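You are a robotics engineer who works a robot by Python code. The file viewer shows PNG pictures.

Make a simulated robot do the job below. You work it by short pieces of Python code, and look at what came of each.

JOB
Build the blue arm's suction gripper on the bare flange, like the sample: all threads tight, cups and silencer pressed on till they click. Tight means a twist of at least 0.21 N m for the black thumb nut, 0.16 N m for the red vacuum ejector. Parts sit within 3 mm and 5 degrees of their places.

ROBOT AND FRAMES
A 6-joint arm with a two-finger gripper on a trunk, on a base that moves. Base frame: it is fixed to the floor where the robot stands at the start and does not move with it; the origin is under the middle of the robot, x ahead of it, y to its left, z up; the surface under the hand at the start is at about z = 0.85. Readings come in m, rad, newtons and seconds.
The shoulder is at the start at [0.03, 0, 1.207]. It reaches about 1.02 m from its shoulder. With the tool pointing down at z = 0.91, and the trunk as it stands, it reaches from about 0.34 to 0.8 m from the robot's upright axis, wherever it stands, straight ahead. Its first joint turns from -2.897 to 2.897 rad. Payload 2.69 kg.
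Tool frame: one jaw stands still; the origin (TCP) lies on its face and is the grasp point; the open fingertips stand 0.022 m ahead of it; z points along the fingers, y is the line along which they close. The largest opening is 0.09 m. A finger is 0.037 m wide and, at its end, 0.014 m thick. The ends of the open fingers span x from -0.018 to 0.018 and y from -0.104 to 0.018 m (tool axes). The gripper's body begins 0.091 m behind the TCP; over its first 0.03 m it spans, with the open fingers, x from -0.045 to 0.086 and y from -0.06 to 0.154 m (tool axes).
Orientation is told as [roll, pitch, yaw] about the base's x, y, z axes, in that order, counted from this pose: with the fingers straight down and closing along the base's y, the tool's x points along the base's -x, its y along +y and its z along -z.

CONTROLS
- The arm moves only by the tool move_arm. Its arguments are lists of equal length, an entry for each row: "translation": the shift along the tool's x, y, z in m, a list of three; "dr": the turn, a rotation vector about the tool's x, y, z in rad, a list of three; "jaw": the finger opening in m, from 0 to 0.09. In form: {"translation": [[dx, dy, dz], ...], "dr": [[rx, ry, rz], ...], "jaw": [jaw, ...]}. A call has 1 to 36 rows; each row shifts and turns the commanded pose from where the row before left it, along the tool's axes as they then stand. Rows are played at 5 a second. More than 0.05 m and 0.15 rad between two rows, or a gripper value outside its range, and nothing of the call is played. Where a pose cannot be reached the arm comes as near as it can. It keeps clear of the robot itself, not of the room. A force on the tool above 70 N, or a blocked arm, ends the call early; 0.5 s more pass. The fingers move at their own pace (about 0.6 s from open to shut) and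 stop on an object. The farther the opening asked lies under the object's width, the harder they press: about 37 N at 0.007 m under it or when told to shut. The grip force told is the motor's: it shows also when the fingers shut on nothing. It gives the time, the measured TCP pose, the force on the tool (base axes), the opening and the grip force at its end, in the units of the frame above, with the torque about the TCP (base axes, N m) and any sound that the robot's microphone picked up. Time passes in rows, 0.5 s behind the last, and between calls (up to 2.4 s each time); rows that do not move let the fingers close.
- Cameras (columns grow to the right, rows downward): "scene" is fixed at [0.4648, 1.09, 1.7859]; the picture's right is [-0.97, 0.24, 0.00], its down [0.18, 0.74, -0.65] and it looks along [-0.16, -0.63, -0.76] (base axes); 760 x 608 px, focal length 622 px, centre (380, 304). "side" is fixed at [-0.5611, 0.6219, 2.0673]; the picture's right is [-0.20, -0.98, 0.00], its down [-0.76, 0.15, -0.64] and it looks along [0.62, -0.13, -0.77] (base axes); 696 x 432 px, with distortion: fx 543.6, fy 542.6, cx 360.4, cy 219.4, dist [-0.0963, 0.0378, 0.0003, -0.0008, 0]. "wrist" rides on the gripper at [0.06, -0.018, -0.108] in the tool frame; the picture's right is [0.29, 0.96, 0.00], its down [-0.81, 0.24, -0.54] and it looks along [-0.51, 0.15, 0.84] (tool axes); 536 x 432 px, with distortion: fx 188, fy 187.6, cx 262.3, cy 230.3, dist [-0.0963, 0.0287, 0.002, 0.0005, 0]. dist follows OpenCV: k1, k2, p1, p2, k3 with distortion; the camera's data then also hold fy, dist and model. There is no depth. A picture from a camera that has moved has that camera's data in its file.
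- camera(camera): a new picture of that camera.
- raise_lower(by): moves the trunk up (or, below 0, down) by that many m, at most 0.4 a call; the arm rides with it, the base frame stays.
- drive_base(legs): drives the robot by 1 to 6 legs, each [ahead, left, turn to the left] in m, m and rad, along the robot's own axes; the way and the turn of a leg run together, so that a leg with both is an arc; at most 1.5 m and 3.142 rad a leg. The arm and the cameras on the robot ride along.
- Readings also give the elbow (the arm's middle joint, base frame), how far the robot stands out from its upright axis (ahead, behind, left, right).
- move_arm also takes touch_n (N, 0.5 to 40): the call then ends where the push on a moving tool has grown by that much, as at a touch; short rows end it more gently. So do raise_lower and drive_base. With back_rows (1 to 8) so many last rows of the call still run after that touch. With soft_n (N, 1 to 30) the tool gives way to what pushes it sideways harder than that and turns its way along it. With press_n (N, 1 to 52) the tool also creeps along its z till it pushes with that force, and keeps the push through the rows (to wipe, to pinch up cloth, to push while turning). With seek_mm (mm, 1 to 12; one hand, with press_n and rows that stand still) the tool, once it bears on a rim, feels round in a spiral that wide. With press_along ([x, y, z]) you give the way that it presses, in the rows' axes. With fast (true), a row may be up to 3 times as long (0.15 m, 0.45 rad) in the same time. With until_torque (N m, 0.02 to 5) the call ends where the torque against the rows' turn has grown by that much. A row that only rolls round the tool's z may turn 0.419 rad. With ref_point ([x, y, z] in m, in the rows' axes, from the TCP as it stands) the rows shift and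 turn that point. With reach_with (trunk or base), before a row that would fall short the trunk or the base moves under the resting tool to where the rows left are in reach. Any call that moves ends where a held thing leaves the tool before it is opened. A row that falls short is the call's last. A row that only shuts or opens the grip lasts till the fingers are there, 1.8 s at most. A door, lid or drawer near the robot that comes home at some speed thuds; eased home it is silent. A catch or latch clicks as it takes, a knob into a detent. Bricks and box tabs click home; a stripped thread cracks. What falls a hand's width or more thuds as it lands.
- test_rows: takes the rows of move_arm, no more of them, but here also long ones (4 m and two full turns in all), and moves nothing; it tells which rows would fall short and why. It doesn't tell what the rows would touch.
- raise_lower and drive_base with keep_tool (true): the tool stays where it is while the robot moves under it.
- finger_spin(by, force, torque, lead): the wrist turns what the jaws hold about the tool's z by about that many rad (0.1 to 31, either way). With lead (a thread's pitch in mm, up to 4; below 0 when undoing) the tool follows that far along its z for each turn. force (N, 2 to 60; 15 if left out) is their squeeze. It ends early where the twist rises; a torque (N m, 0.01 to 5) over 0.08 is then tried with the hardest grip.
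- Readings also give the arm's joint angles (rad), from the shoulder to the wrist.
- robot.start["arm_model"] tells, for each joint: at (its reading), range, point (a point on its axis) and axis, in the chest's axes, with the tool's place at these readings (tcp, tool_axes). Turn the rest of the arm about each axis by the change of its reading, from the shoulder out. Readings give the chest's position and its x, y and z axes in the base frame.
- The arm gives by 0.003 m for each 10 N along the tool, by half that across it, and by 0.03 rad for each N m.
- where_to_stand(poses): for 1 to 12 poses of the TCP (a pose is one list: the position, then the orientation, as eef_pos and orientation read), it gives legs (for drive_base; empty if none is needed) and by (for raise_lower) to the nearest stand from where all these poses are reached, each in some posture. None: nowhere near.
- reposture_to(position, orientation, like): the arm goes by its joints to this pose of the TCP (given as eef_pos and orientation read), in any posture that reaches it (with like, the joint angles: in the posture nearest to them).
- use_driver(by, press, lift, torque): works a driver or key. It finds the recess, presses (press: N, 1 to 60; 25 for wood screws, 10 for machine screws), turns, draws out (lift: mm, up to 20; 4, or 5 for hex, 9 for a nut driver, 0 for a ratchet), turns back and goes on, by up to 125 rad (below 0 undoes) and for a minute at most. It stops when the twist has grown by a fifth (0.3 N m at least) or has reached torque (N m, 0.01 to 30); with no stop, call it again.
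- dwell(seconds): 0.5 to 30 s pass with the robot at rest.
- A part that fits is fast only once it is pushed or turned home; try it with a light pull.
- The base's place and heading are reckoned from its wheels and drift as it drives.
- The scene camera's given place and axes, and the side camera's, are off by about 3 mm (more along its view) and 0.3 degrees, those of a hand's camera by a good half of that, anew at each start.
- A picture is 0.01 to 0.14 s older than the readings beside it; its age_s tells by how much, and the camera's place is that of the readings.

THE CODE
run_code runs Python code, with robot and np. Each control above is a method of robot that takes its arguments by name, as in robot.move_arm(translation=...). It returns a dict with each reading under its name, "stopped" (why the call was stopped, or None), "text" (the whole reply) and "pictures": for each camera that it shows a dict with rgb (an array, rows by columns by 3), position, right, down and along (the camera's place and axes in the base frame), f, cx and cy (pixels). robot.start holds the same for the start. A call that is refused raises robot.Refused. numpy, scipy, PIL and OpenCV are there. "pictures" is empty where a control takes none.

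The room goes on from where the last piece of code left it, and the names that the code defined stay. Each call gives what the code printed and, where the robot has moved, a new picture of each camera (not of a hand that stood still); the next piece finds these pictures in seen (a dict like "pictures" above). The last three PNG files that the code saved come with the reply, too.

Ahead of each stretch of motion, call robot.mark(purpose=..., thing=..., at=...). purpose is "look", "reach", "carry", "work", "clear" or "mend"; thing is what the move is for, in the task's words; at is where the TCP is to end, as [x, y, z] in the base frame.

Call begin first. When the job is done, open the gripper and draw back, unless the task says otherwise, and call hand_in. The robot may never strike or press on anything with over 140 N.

Request:
begin()

```text
The code runs in /workdir/runs/start0.
time: 0.0
eef_pos: [0.4488, 0.0359, 1.1916]
orientation: [0.002, 0.001, 0.0]
wrist_force: [-0.8, -0.3, -0.3]
wrist_torque: [-0.02, -0.01, 0.01]
opening: 0.0901
grasp_force: 0.1
joint angles: [-0.087, 0.108, 0.0, 2.049, 0.0, 0.983, 0.087]
elbow: [0.1142, 0.0064, 1.6062]
trunk travel left (down, up): [-0.275, 0.265]
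robot x, y, heading: [0.0017, -0.001, 0.003]
stands out: [0.498, 0.27, 0.27, 0.27]
chest position: [0.002, -0.0003, 1.2054]
chest axes: [[1.0, 0.0, -0.0021], [0.0, 1.0, -0.0001], [0.0021, 0.0001, 1.0]]
at 0 s; pictures: scene, wrist, side
```

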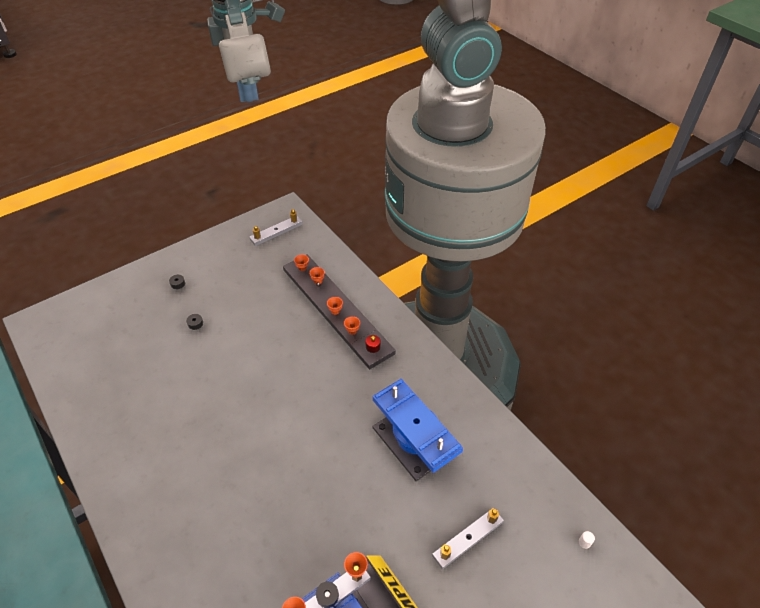

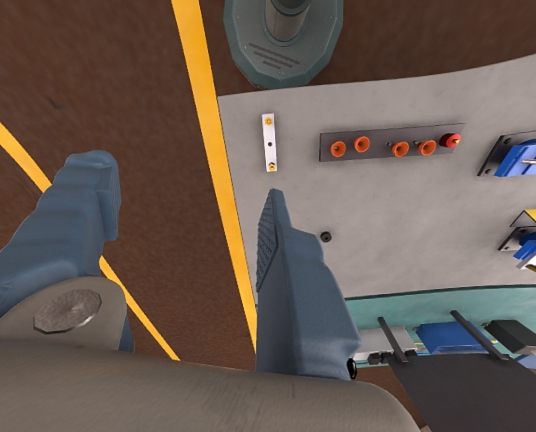

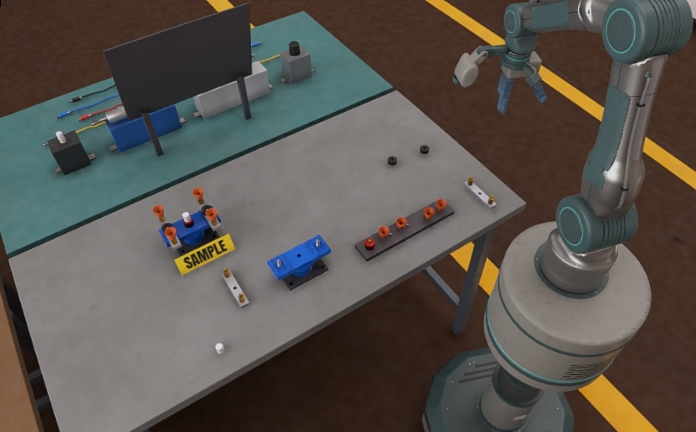

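```python
import cv2, json
from PIL import Image
print(robot.start.keys())
for k,v in robot.start.items():
    if k!='pictures': print(k,v)
P=robot.start['pictures']
for k,v in P.items():
    print(k,{a:b for a,b in v.items() if a!='rgb'})
def crop(pic,x0,y0,x1,y1,s,name):
    im=pic['rgb'][y0:y1,x0:x1]
    im=cv2.resize(im,None,fx=s,fy=s,interpolation=cv2.INTER_CUBIC)
    Image.fromarray(im).save(name)
crop(P['side'],140,175,260,290,8,'a.png')
crop(P['scene'],260,360,620,608,3,'b.png')
crop(P['scene'],150,190,410,380,4,'c.png')
```

```text
dict_keys(['stopped', 'text', 'time', 'eef_pos', 'orientation', 'wrist_force', 'wrist_torque', 'opening', 'grasp_force', 'joint angles', 'elbow', 'trunk travel left (down, up)', 'robot x, y, heading', 'stands out', 'chest position', 'chest axes', 'pictures', 'arm_model'])
stopped None
text time: 0.0
eef_pos: [0.4488, 0.0359, 1.1916]
orientation: [0.002, 0.001, 0.0]
wrist_force: [-0.8, -0.3, -0.3]
wrist_torque: [-0.02, -0.01, 0.01]
opening: 0.0901
grasp_force: 0.1
joint angles: [-0.087, 0.108, 0.0, 2.049, 0.0, 0.983, 0.087]
elbow: [0.1142, 0.0064, 1.6062]
trunk travel left (down, up): [-0.275, 0.265]
robot x, y, heading: [0.0017, -0.001, 0.003]
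stands out: [0.498, 0.27, 0.27, 0.27]
chest position: [0.002, -0.0003, 1.2054]
chest axes: [[1.0, 0.0, -0.0021], [0.0, 1.0, -0.0001], [0.0021, 0.0001, 1.0]]
time 0.0
eef_pos [0.4488, 0.0359, 1.1916]
orientation [0.002, 0.001, 0.0]
wrist_force [-0.8, -0.3, -0.3]
wrist_torque [-0.02, -0.01, 0.01]
opening 0.0901
grasp_force 0.1
joint angles [-0.087, 0.108, 0.0, 2.049, 0.0, 0.983, 0.087]
elbow [0.1142, 0.0064, 1.6062]
trunk travel left (down, up) [-0.275, 0.265]
robot x, y, heading [0.0017, -0.001, 0.003]
stands out [0.498, 0.27, 0.27, 0.27]
chest position [0.002, -0.0003, 1.2054]
chest axes [[1.0, 0.0, -0.0021], [0.0, 1.0, -0.0001], [0.0021, 0.0001, 1.0]]
arm_model {'at': [-0.08814, 0.10838, 0.0, 2.04867, -0.00017, 0.98349, 0.08814], 'range': [[-2.86234, 2.86234], [-1.46608, 2.05949], [0.0, 0.0], [0.03491, 2.56563], [-2.86234, 2.86234], [-2.00713, 2.00713], [-3.00197, 3.00197]], 'point': [[0.0278, -0.0001, -0.1724], [0.0275, -0.0002, 0.0007], [0.0403, 0.001, 0.1217], [0.1095, 0.0071, 0.3998], [0.2308, 0.0178, 0.3668], [0.4423, 0.0365, 0.2264], [0.4426, 0.0365, 0.1564]], 'axis': [[0.0021, 0.0001, -1.0], [-0.0879, 0.9961, -0.0001], [0.0, 0.0, 0.0], [-0.0879, 0.9961, -0.0001], [0.831, 0.0733, -0.5515], [-0.0881, 0.9961, -0.0002], [0.0033, 0.0, -1.0]], 'slides': [False, False, False, False, False, False, False], 'tcp': [0.4431, 0.0365, -0.0116], 'tool_axes': [[-1.0, 0.0, -0.0033], [0.0, 1.0, 0.0], [0.0033, 0.0, -1.0]]}
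scene {'position': array([0.4648, 1.09  , 1.7859]), 'right': array([-0.9711,  0.2386,  0.    ]), 'down': array([ 0.1808,  0.7359, -0.6525]), 'along': array([-0.1557, -0.6336, -0.7578]), 'f': 621.7, 'cx': 380.0, 'cy': 304.0, 'age_s': 0.117}
wrist {'position': array([0.3883, 0.0188, 1.3009]), 'right': array([-2.881e-01,  9.576e-01, -3.000e-04]), 'down': array([0.8085, 0.2435, 0.5358]), 'along': array([ 0.5131,  0.1542, -0.8444]), 'f': 188.0, 'cx': 262.3, 'cy': 230.3, 'fy': 187.6, 'dist': array([-0.0963,  0.0287,  0.002 ,  0.0005,  0.    ]), 'model': 'radial', 'age_s': 0.139}
side {'position': array([-0.5611,  0.6219,  2.0673]), 'right': array([-0.2   , -0.9798,  0.    ]), 'down': array([-0.7551,  0.1541, -0.6372]), 'along': array([ 0.6244, -0.1274, -0.7707]), 'f': 543.6, 'cx': 360.4, 'cy': 219.4, 'fy': 542.6, 'dist': array([-0.0963,  0.0378,  0.0003, -0.0008,  0.    ]), 'model': 'radial', 'age_s': 0.114}
at 0 s; pictures: a.png, b.png, c.png
```

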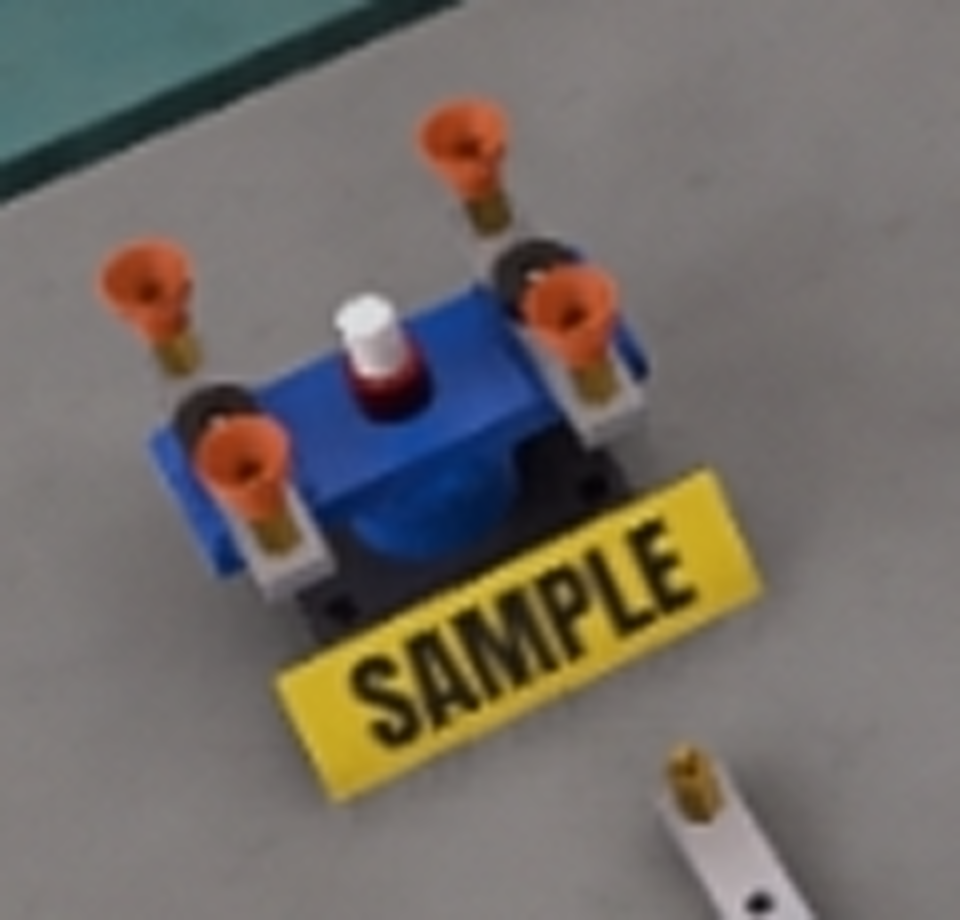

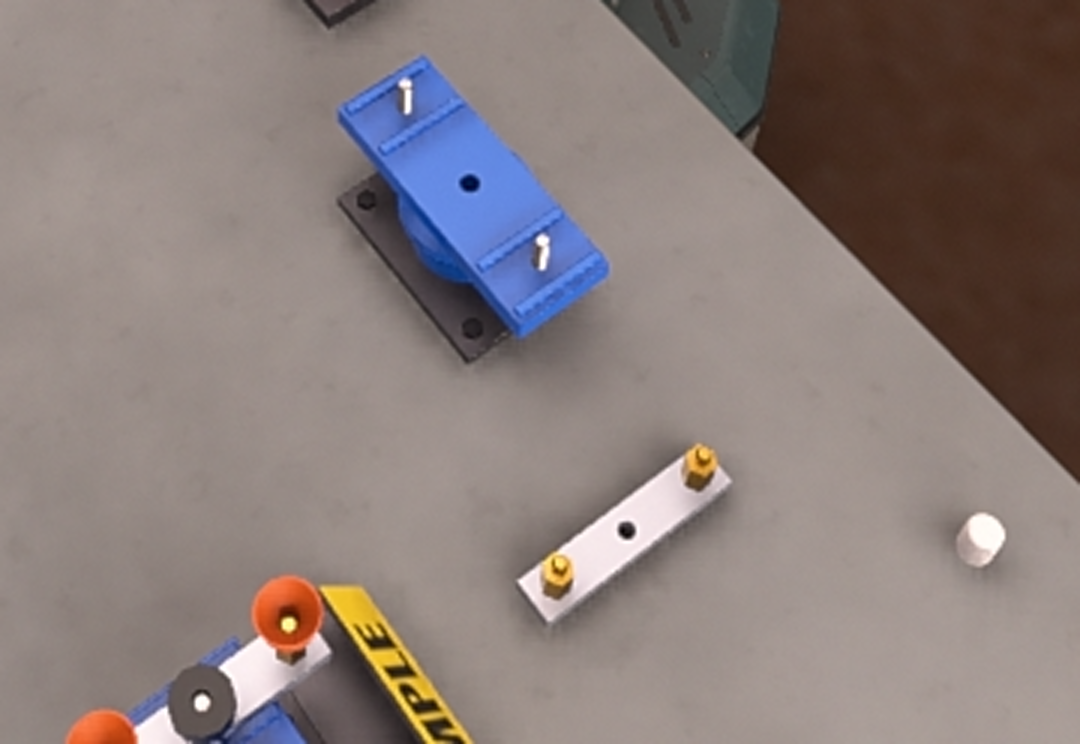

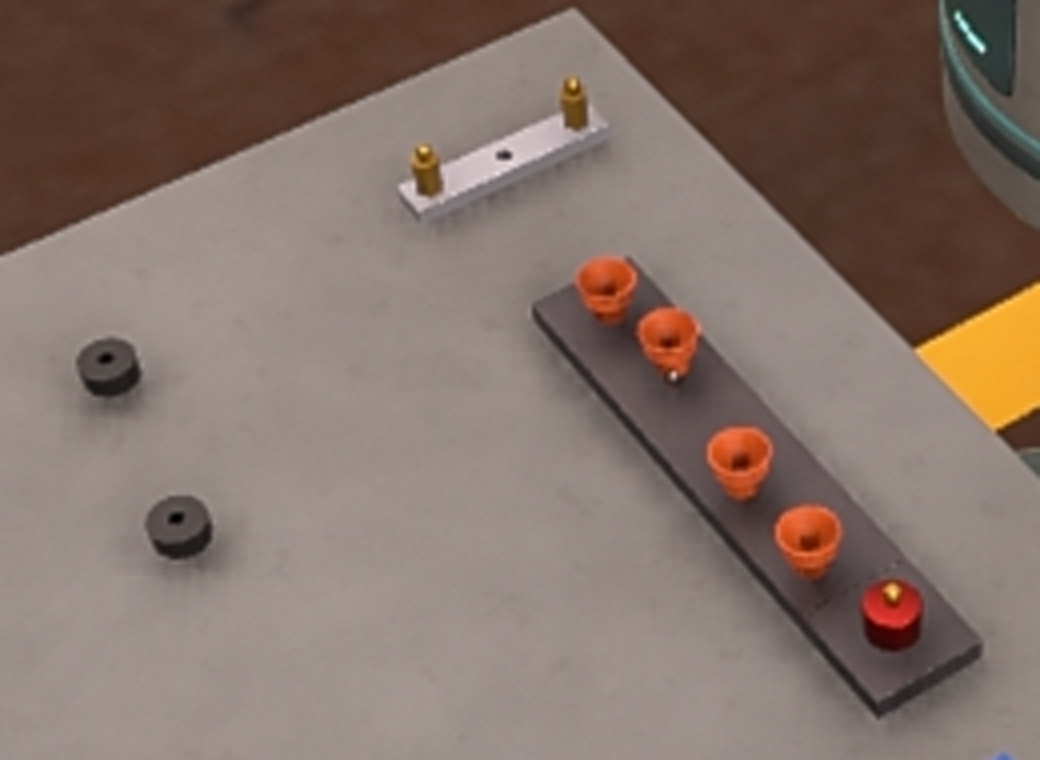

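```python
def Kd(pic):
    K=np.array([[pic['f'],0,pic['cx']],[0,pic.get('fy',pic['f']),pic['cy']],[0,0,1.]])
    d=np.array(pic.get('dist',np.zeros(5)),float)
    return K,d
def Rcam(pic):
    R=np.array([pic['right'],pic['down'],pic['along']],float)
    u,s,vt=np.linalg.svd(R); return u@vt
def ray(pic,uv):
    K,d=Kd(pic)
    p=cv2.undistortPointsIter(np.array([[uv]],float),K,d,None,None,(3,100,1e-9))[0,0]
    v=Rcam(pic).T@np.array([p[0],p[1],1.])
    return np.array(pic['position'],float),v/np.linalg.norm(v)
def proj(pic,X):
    K,d=Kd(pic)
    X=np.atleast_2d(np.array(X,float))
    Xc=(X-pic['position'])@Rcam(pic).T
    uv,_=cv2.projectPoints(Xc,np.zeros(3),np.zeros(3),K,d)
    return uv[:,0,:].squeeze()
def onz(pic,uv,z):
    o,v=ray(pic,uv); return o+v*(z-o[2])/v[2]
def tri(*obs):
    A=np.zeros((3,3));b=np.zeros(3);rs=[]
    for pic,uv in obs:
        o,v=ray(pic,uv);M=np.eye(3)-np.outer(v,v);A+=M;b+=M@o;rs.append((o,M))
    X=np.linalg.solve(A,b)
    return X.round(4),[round(float(np.linalg.norm(M@(X-o))),4) for o,M in rs]
def gcrop(pic,x0,y0,x1,y1,s,name=None,step=10,pts=None,gamma=1.0):
    im=pic['rgb'][y0:y1,x0:x1]
    if gamma!=1: im=(255*(im/255.)**gamma).astype(np.uint8)
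    im=cv2.resize(im,None,fx=s,fy=s,interpolation=cv2.INTER_CUBIC).copy()
    for x in range((x0//step+1)*step,x1,step):
        X=int((x-x0+.5)*s); cv2.line(im,(X,0),(X,8),(255,255,0),1); cv2.putText(im,str(x),(X-12,20),0,.4,(255,255,0),1)
    for y in range((y0//step+1)*step,y1,step):
        Y=int((y-y0+.5)*s); cv2.line(im,(0,Y),(8,Y),(255,255,0),1); cv2.putText(im,str(y),(10,Y+4),0,.4,(255,255,0),1)
    if pts is not None:
        for p in np.atleast_2d(pts):
            cv2.circle(im,(int((p[0]-x0+.5)*s),int((p[1]-y0+.5)*s)),1,(0,255,0),-1)
    if name: Image.fromarray(im).save(name)
    return im
np.set_printoptions(precision=4,suppress=True,linewidth=150)
gcrop(P['side'],205,225,340,365,7,'a.png')
gcrop(P['side'],345,135,510,270,7,'b.png')
gcrop(P['wrist'],250,100,536,270,4,'c.png',20)
```

```text
at 0 s; pictures: a.png, b.png, c.png
```

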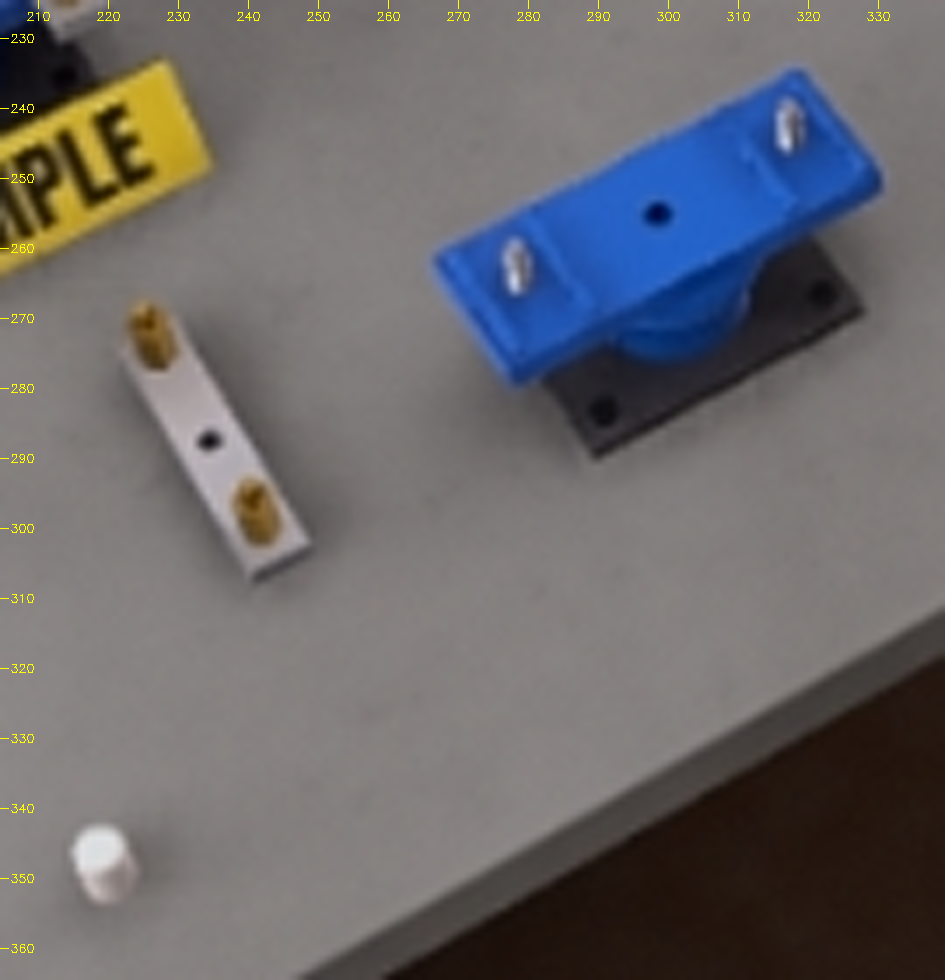

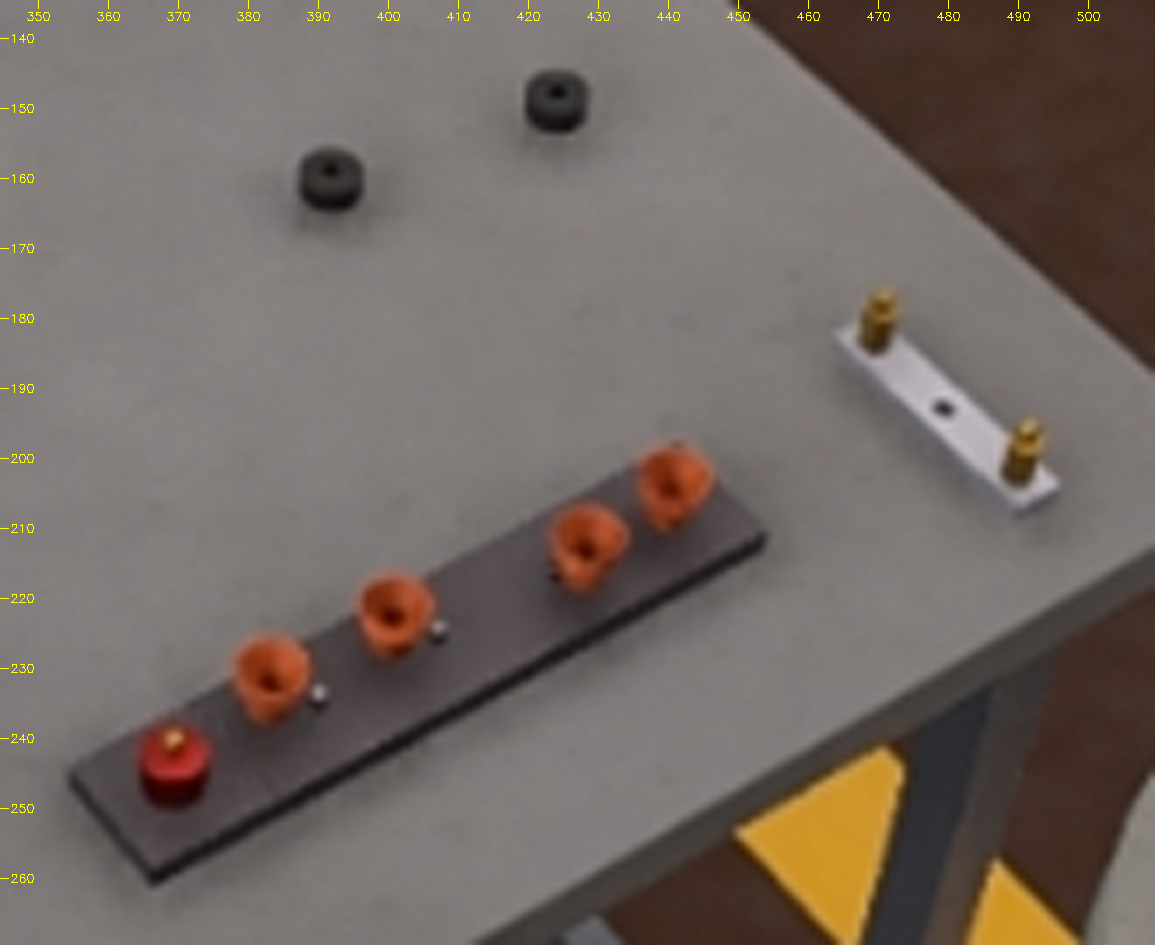

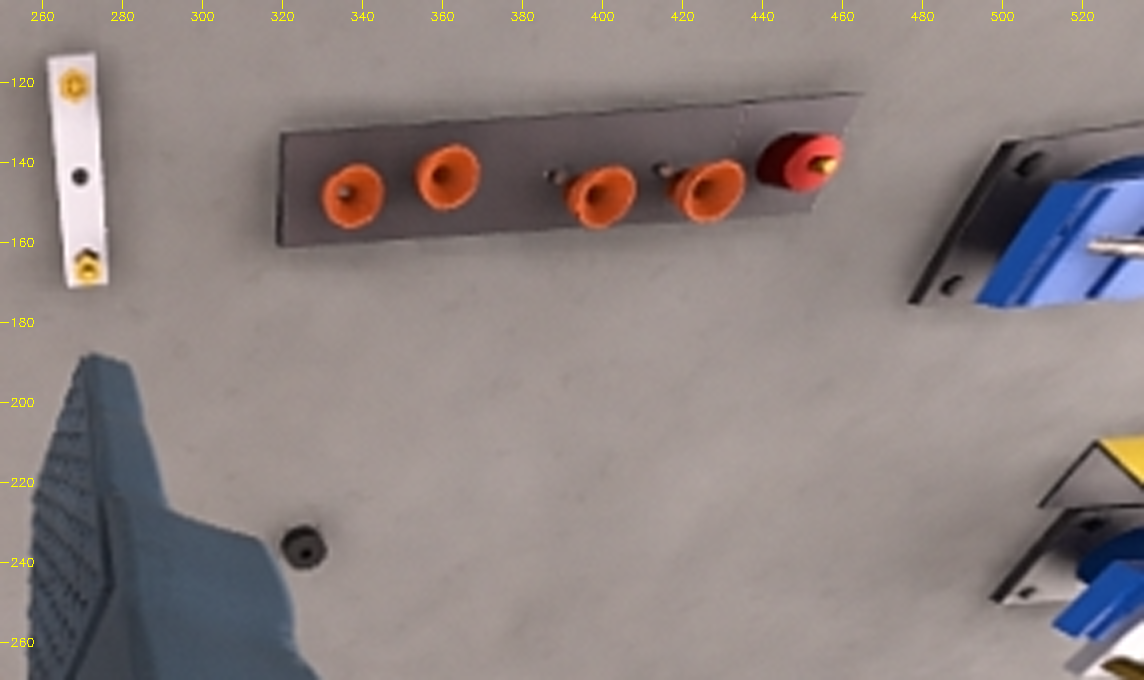

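```python
S,D,W=P['scene'],P['side'],P['wrist']
def cs(x,y,x0,y0,s): return (x0+x/s-.5,y0+y/s-.5)
sb=lambda x,y:cs(x,y,260,360,3); sc=lambda x,y:cs(x,y,150,190,4)
da=lambda x,y:cs(x,y,205,225,7); db=lambda x,y:cs(x,y,345,135,7); wc=lambda x,y:cs(x,y,250,100,4)
ds=lambda x,y:cs(x,y,140,175,8)
obs={
'fl_hole':[(S,sb(469,183)),(D,da(657,214))],
'studA_top':[(S,sb(405,84)),(D,da(788,107))],
'studB_top':[(S,sb(543,241)),(D,da(515,247))],
'bar2_hole':[(S,sb(627,530)),(D,da(209,440))],
'bar2_n1':[(S,sb(703,454)),(D,da(250,487))],
'bar2_n2':[(S,sb(559,563)),(D,da(144,310))],
'sil_top':[(S,sb(985,530)),(D,da(100,848))],
'bar1_hole':[(S,sc(504,155)),(D,db(944,408)),(W,wc(80,177))],
'bar1_n1':[(S,sc(573,84)),(D,db(1031,427)),(W,wc(74,85))],
'bar1_n2':[(S,sc(423,151)),(D,db(885,297)),(W,wc(88,271))],
'nut1':[(S,sc(106,358)),(D,db(557,92))],
'nut2':[(S,sc(177,518)),(D,db(331,170)),(W,wc(306,552))],
'cup1':[(S,sc(606,279)),(D,db(676,473)),(W,wc(353,197))],
'cup2':[(S,sc(668,330)),(D,db(589,534)),(W,wc(449,177))],
'cup3':[(S,sc(740,451)),(D,db(396,602)),(W,wc(603,197))],
'cup4':[(S,sc(808,531)),(D,db(272,666)),(W,wc(711,191))],
'ej_tip':[(S,sc(893,590)),(D,db(174,737)),(W,wc(828,165))],
'rack_c1':[(S,sc(981,645)),(D,db(152,876)),(W,wc(864,93))],
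'rack_c2':[(S,sc(878,706)),(D,db(70,770)),(W,wc(812,210))],
'rack_c3':[(S,sc(628,256)),(D,db(767,532)),(W,wc(286,134))],
'tablecorner':[(S,sc(574,8)),(D,(525.5,203.5)),(W,(217.5,96.5))],
'samp_cup':[(S,sb(287,610)),(D,ds(243,450))],
'samp_nut':[(S,sb(202,703)),(D,ds(217,421))],
}
for k,o in obs.items():
    print(k,*tri(*o), '| S+D',tri(*o[:2])[0] if len(o)>2 else '')
gcrop(S,275,540,400,608,8,'a.png')
gcrop(S,365,370,475,485,8,'b.png')
gcrop(S,160,265,215,340,12,'c.png',gamma=.6)
```

```text
fl_hole [0.2881 0.6134 0.9135] [0.0012, 0.0012] | S+D 
studA_top [0.3098 0.5594 0.9371] [0.0008, 0.0008] | S+D 
studB_top [0.2659 0.6667 0.937 ] [0.0006, 0.0006] | S+D 
bar2_hole [0.2554 0.7915 0.8619] [0.0013, 0.0013] | S+D 
bar2_n1 [0.2131 0.7741 0.89  ] [0.0013, 0.0013] | S+D 
bar2_n2 [0.2984 0.8082 0.8912] [0.0013, 0.0013] | S+D 
sil_top [0.0877 0.837  0.8727] [0.0015, 0.0015] | S+D 
bar1_hole [0.4417 0.0507 0.8634] [0.0035, 0.0025, 0.0056] | S+D [0.4451 0.0508 0.8627]
bar1_n1 [0.3988 0.0332 0.8926] [0.0036, 0.0031, 0.0055] | S+D [0.4022 0.0332 0.8914]
bar1_n2 [0.4839 0.0676 0.8908] [0.0034, 0.0036, 0.0063] | S+D [0.4875 0.068  0.8909]
nut1 [0.6593 0.1641 0.8727] [0.0002, 0.0002] | S+D 
nut2 [0.6274 0.2775 0.8707] [0.0025, 0.0033, 0.0056] | S+D [0.6298 0.2782 0.8726]
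cup1 [0.4046 0.1866 0.8921] [0.0034, 0.0028, 0.0054] | S+D [0.4081 0.1866 0.8912]
cup2 [0.3799 0.2303 0.8924] [0.0037, 0.0027, 0.0059] | S+D [0.3836 0.2308 0.8918]
cup3 [0.3609 0.3161 0.8918] [0.0033, 0.003, 0.0057] | S+D [0.3643 0.3169 0.8917]
cup4 [0.3393 0.3717 0.8914] [0.0037, 0.0031, 0.0062] | S+D [0.3429 0.3726 0.8912]
ej_tip [0.3097 0.4179 0.8958] [0.0037, 0.0027, 0.0058] | S+D [0.3133 0.4186 0.8951]
rack_c1 [0.2709 0.4353 0.8645] [0.0053, 0.0009, 0.0057] | S+D [0.275  0.4344 0.8606]
rack_c2 [0.3253 0.4572 0.8655] [0.0047, 0.0017, 0.006] | S+D [0.3296 0.4568 0.8627]
rack_c3 [0.3881 0.148  0.8663] [0.0042, 0.0022, 0.0059] | S+D [0.3919 0.1479 0.865 ]
tablecorner [ 0.3842 -0.0776  0.8526] [0.004, 0.001, 0.0046] | S+D [ 0.3876 -0.0791  0.8501]
samp_cup [0.4033 0.8833 1.0027] [0.0561, 0.0561] | S+D 
samp_nut [0.4433 0.9008 0.9728] [0.0559, 0.0559] | S+D
at 0 s; pictures: a.png, b.png, c.png
```

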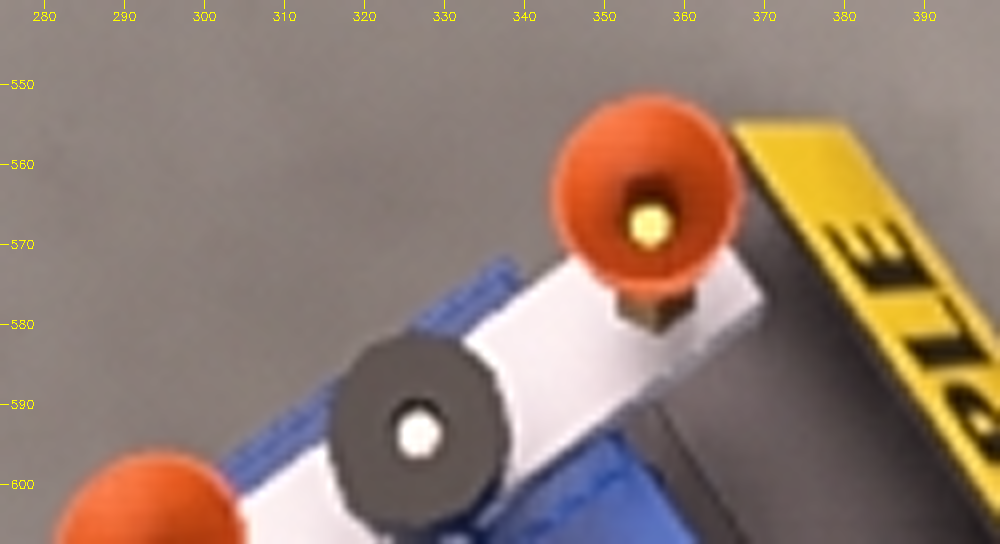

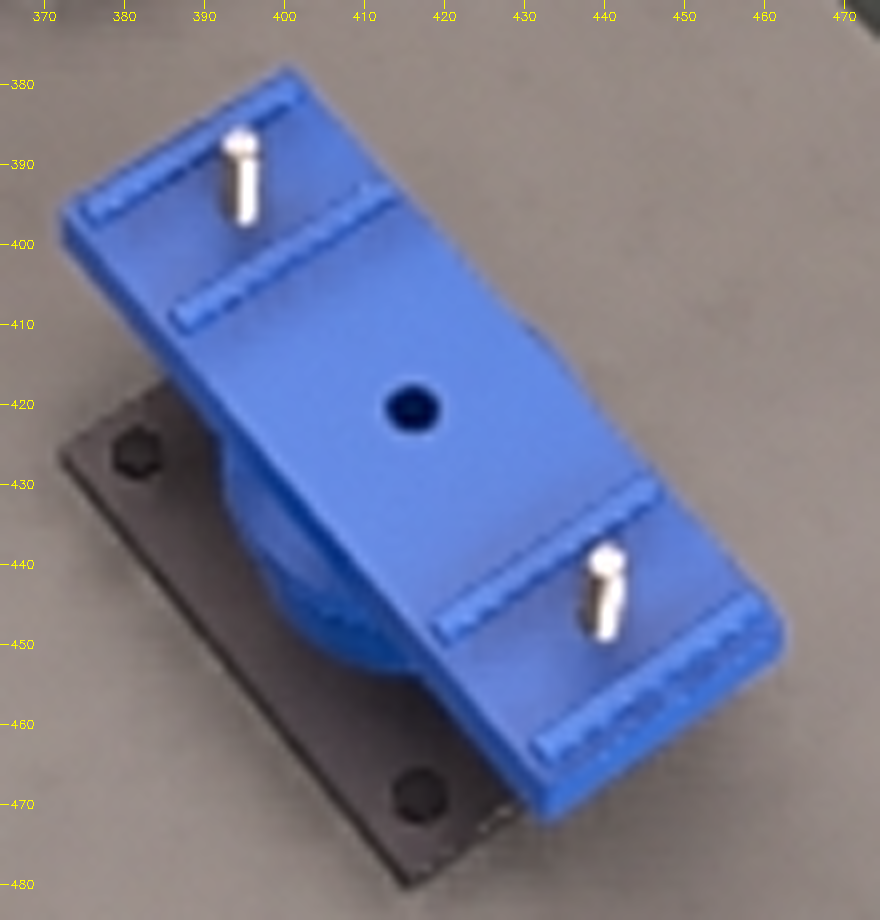

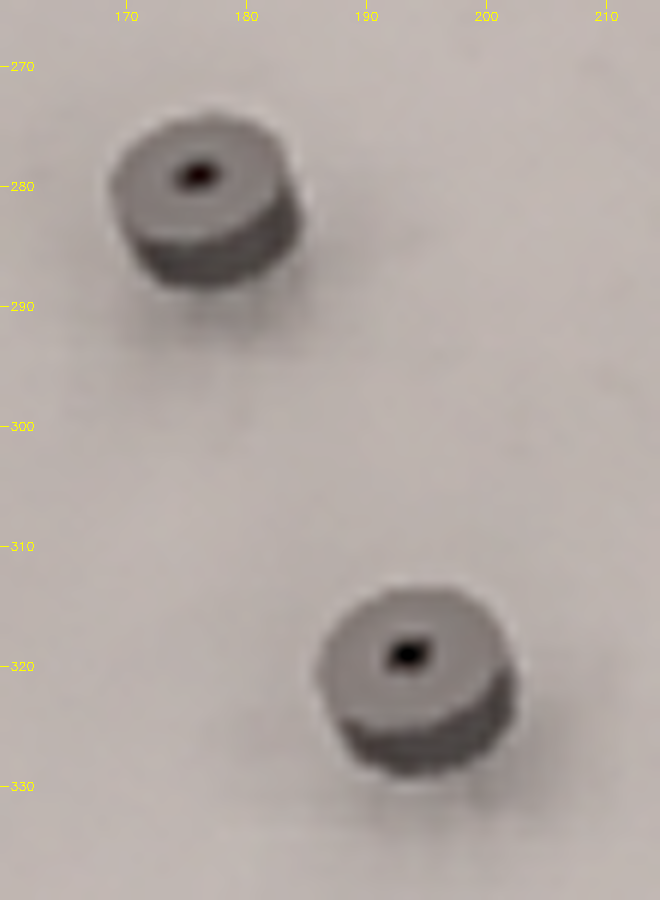

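```python
from scipy.spatial.transform import Rotation as Rot
R0=np.diag([-1.,1,-1])
def Rof(o): return Rot.from_euler('xyz',o).as_matrix()@R0
def oof(R): return Rot.from_matrix(R@R0.T).as_euler('xyz')
st=robot.start
p=np.array(st['eef_pos']);R=Rof(st['orientation'])
pts=np.array([[0,0,0],[0,0,.022],[.018,0,.022],[-.018,0,.022],[0,-.09,0],[0,-.09,.022],[0,0,-.091],[0,.014,.022],[0,-.104,.022]])
X=p+pts@R.T
gcrop(D,440,10,570,125,8,'a.png',pts=proj(D,X),gamma=.7)
gcrop(S,195,0,300,110,8,'b.png',pts=proj(S,X),gamma=.7)
gcrop(W,0,100,400,432,3,'c.png',20,pts=proj(W,X),gamma=.7)
print(proj(W,X))
print('samp cup',tri((S,sb(287,610)),(D,ds(570,300))),'nut',tri((S,sb(202,700)),(D,ds(535,272))))
for k,u in dict(c1=ds(146,274),c2=ds(463,132),c3=ds(570,300),c4=ds(243,450)).items(): print(k,onz(D,u,0.967))
```

```text
[[260.7668 222.1394]
 [261.038  207.9242]
 [268.1243 186.4734]
 [254.7723 226.9683]
 [124.0405 187.0409]
 [142.7483 176.7066]
 [257.8347 386.9467]
 [278.2083 212.6206]
 [123.7696 171.8348]]
samp cup (array([0.4314, 0.825 , 0.9725]), [0.0011, 0.0011]) nut (array([0.4735, 0.8425, 0.9426]), [0.0007, 0.0007])
c1 [0.4766 0.9692 0.967 ]
c2 [0.5208 0.8618 0.967 ]
c3 [0.4356 0.8269 0.967 ]
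c4 [0.3921 0.9347 0.967 ]
at 0 s; pictures: a.png, b.png, c.png
```

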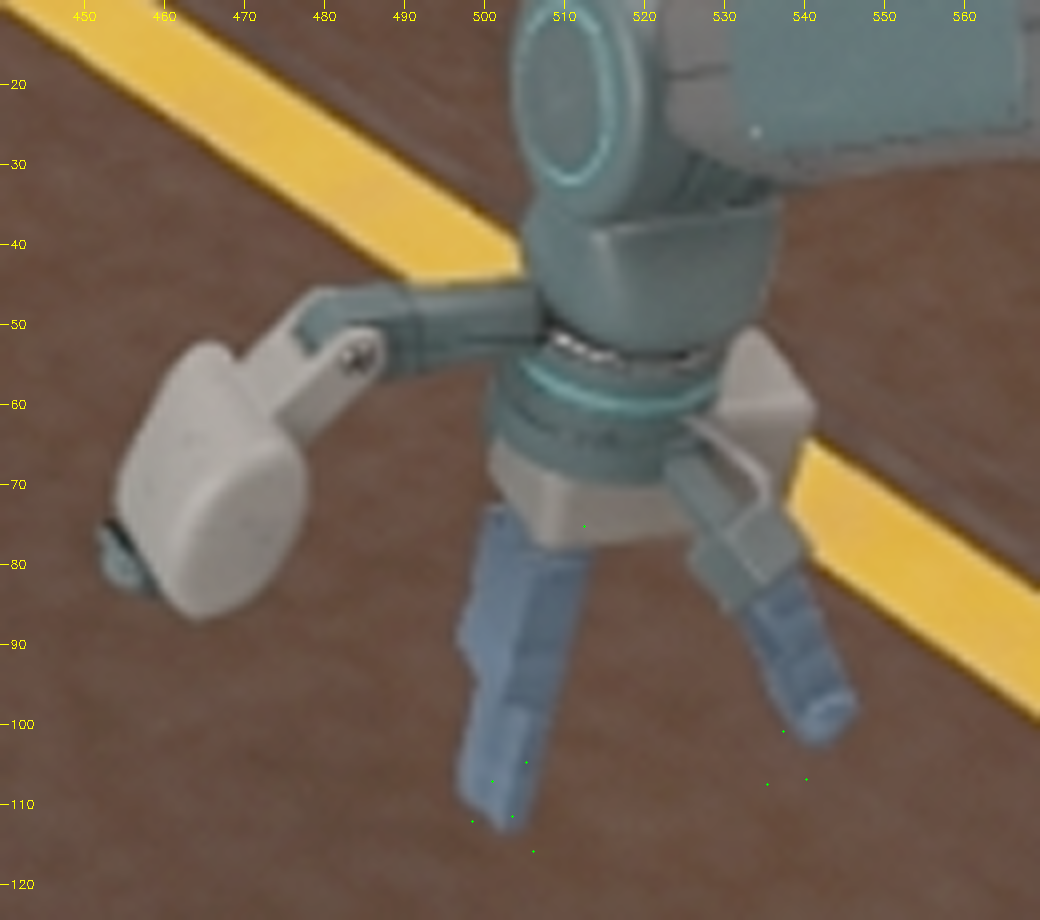

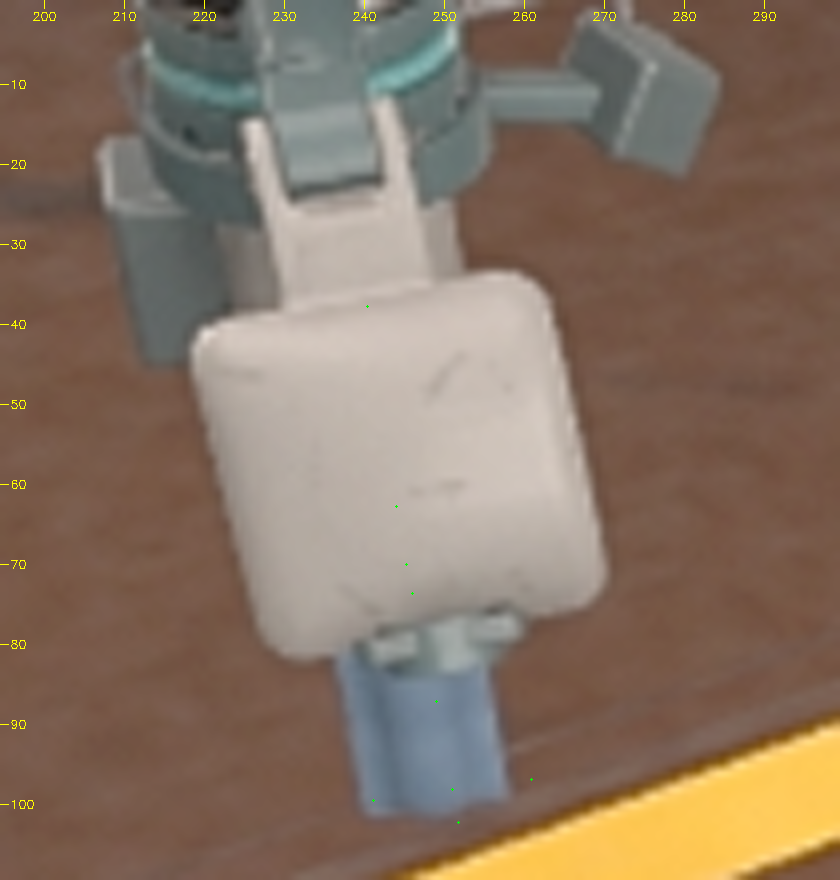

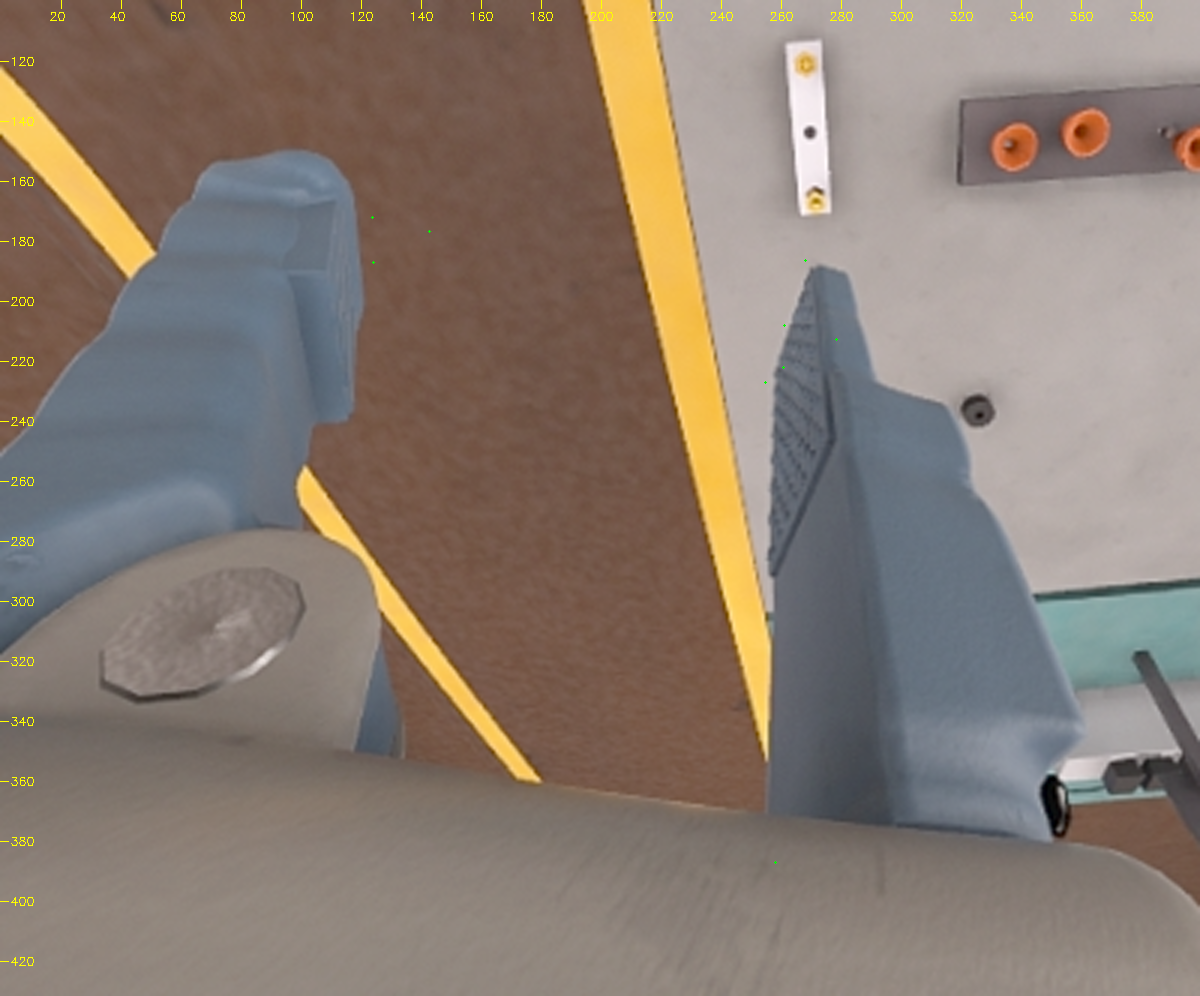

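```python
r=robot.camera(camera='wrist'); print(r['text']); print({a:b for a,b in r['pictures']['wrist'].items() if a!='rgb'})
W0=r['pictures']['wrist']
yaw=np.arctan2(0.3098-0.2659,0.6667-0.5594); print(np.degrees(yaw))
poses=[[x,y,z,0,0,yaw] for x,y,z in [(0.445,0.051,.875),(.659,.164,.88),(.659,.164,1.0),(.63,.278,.88),(.313,.419,.89),(.288,.613,.94),(.255,.79,.875),(.088,.837,.875),(.343,.372,.9),(.088,.837,1.0)]]
r=robot.where_to_stand(poses=poses); print(r['text'])
# table edge
for u in [(525.5,203.5),(400,277),(260,356),(140,421)]: print(onz(D,u,.851))
for u in [(293.5,191.5),(460,360),(619,521)]: print(onz(S,u,.851))
gcrop(S,285,245,400,372,8,'a.png',gamma=.8)
gcrop(W0,315,120,470,170,8,'b.png',gamma=.8)
```

```text
taken
{'position': array([0.3883, 0.0188, 1.3009]), 'right': array([-0.2881,  0.9576, -0.0003]), 'down': array([0.8085, 0.2435, 0.5358]), 'along': array([ 0.5131,  0.1542, -0.8444]), 'f': 188.0, 'cx': 262.3, 'cy': 230.3, 'fy': 187.6, 'dist': array([-0.0963,  0.0287,  0.002 ,  0.0005,  0.    ]), 'model': 'radial', 'age_s': 0.139}
22.251102830543573
legs: [[0.0, 0.225, 0.0]]
by: 0.0
[ 0.386  -0.0777  0.851 ]
[0.207  0.3571 0.851 ]
[0.0518 0.7448 0.851 ]
[-0.0576  1.0286  0.851 ]
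[ 0.3869 -0.0791  0.851 ]
[0.1621 0.4756 0.851 ]
[0.0228 0.8196 0.851 ]
at 0 s; pictures: scene, wrist, side, a.png, b.png
```

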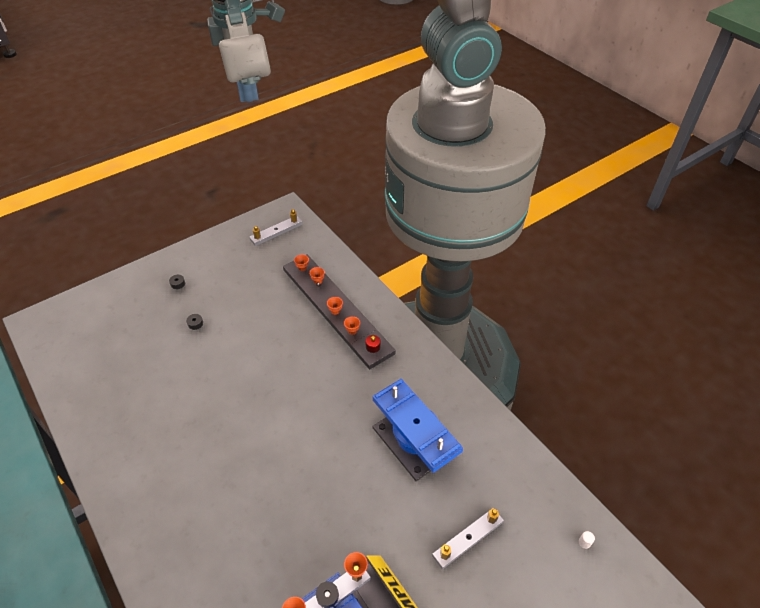

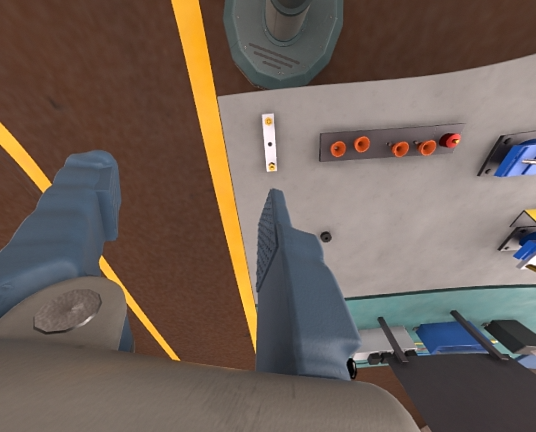

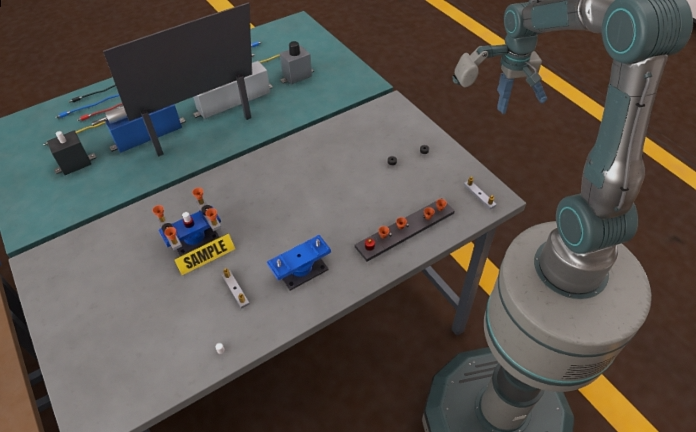

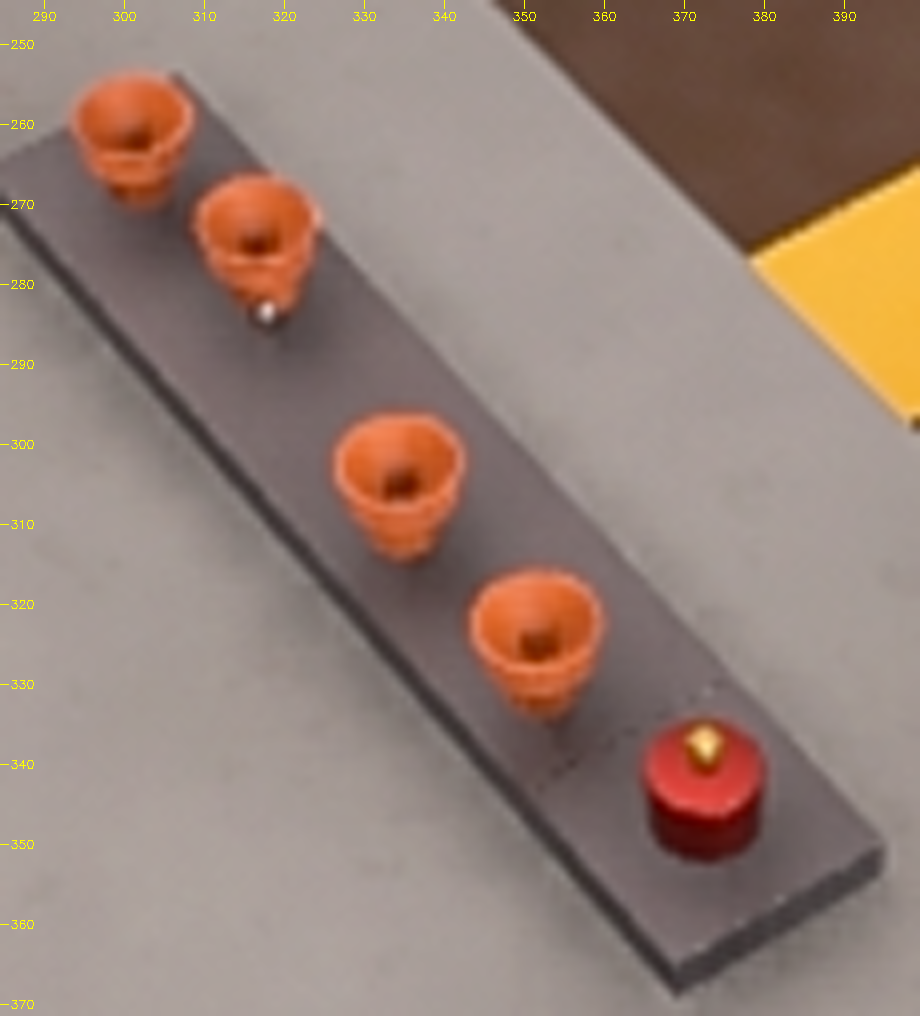

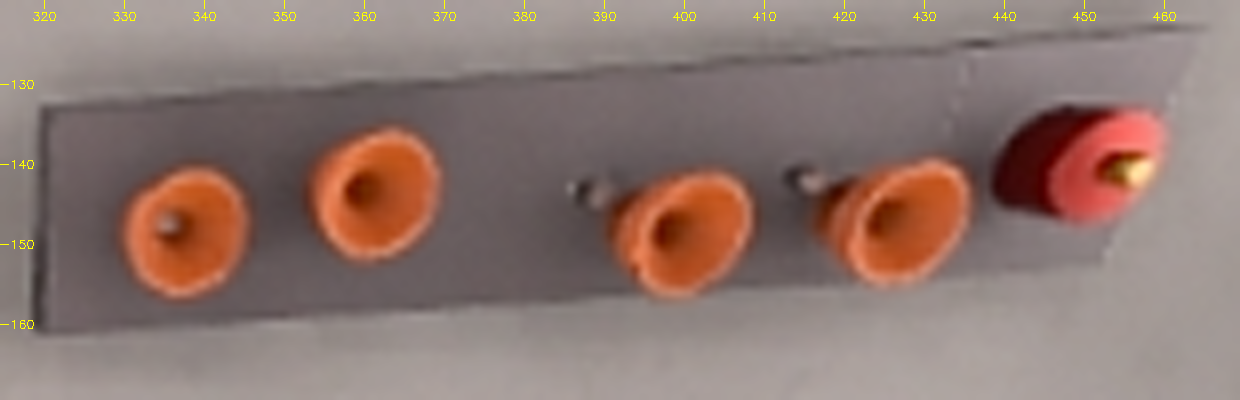

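```python
LOG=[]; PICS={}
def rd(r,show=True):
    global last,P_,R_
    last=r; P_=np.array(r['eef_pos']); R_=Rof(r['orientation']); LOG.append({k:v for k,v in r.items() if k!='pictures'})
    if show:
        skip=('elbow','trunk travel','stands out','chest axes')
        print('\n'.join(l for l in r['text'].split('\n') if not l.startswith(skip)))
    return r
def snap(name):
    pic=robot.camera(camera='wrist')['pictures']['wrist']; pic['tcp']=P_.copy(); pic['R']=R_.copy(); pic['opening']=last['opening']; PICS[name]=pic
    return pic
rd(robot.start,False); W0['tcp']=P_.copy(); W0['R']=R_.copy(); PICS['w0']=W0
robot.mark(purpose='reach',thing='red vacuum ejector',at=[0.37,0.23,1.19])
rd(robot.drive_base(legs=[[-0.08,0.195,0]]))
w=snap('w1')
for k in ('w0','w1'):
    w=PICS[k]; print(w['R'].T@(w['position']-w['tcp'])); print(Rcam(w)@w['R'])
```

```text
time: 2.0
eef_pos: [0.3671, 0.2332, 1.193]
orientation: [0.0, 0.001, 0.002]
wrist_force: [0.4, 0.2, -0.7]
wrist_torque: [-0.05, -0.03, 0.02]
opening: 0.0901
grasp_force: 0.0
joint angles: [-0.089, 0.108, 0.0, 2.047, 0.0, 0.984, 0.089]
robot x, y, heading: [-0.0777, 0.1936, 0.004]
chest position: [-0.0779, 0.196, 1.2052]
[ 0.0606 -0.0169 -0.1093]
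[[ 0.2882  0.9576  0.0025]
 [-0.808   0.2445 -0.5361]
 [-0.514   0.1525  0.8442]]
[ 0.0583 -0.0172 -0.1068]
[[ 0.2866  0.9581 -0.0002]
 [-0.8094  0.242  -0.5351]
 [-0.5126  0.1535  0.8448]]
at 2 s; pictures: scene, wrist, side
```

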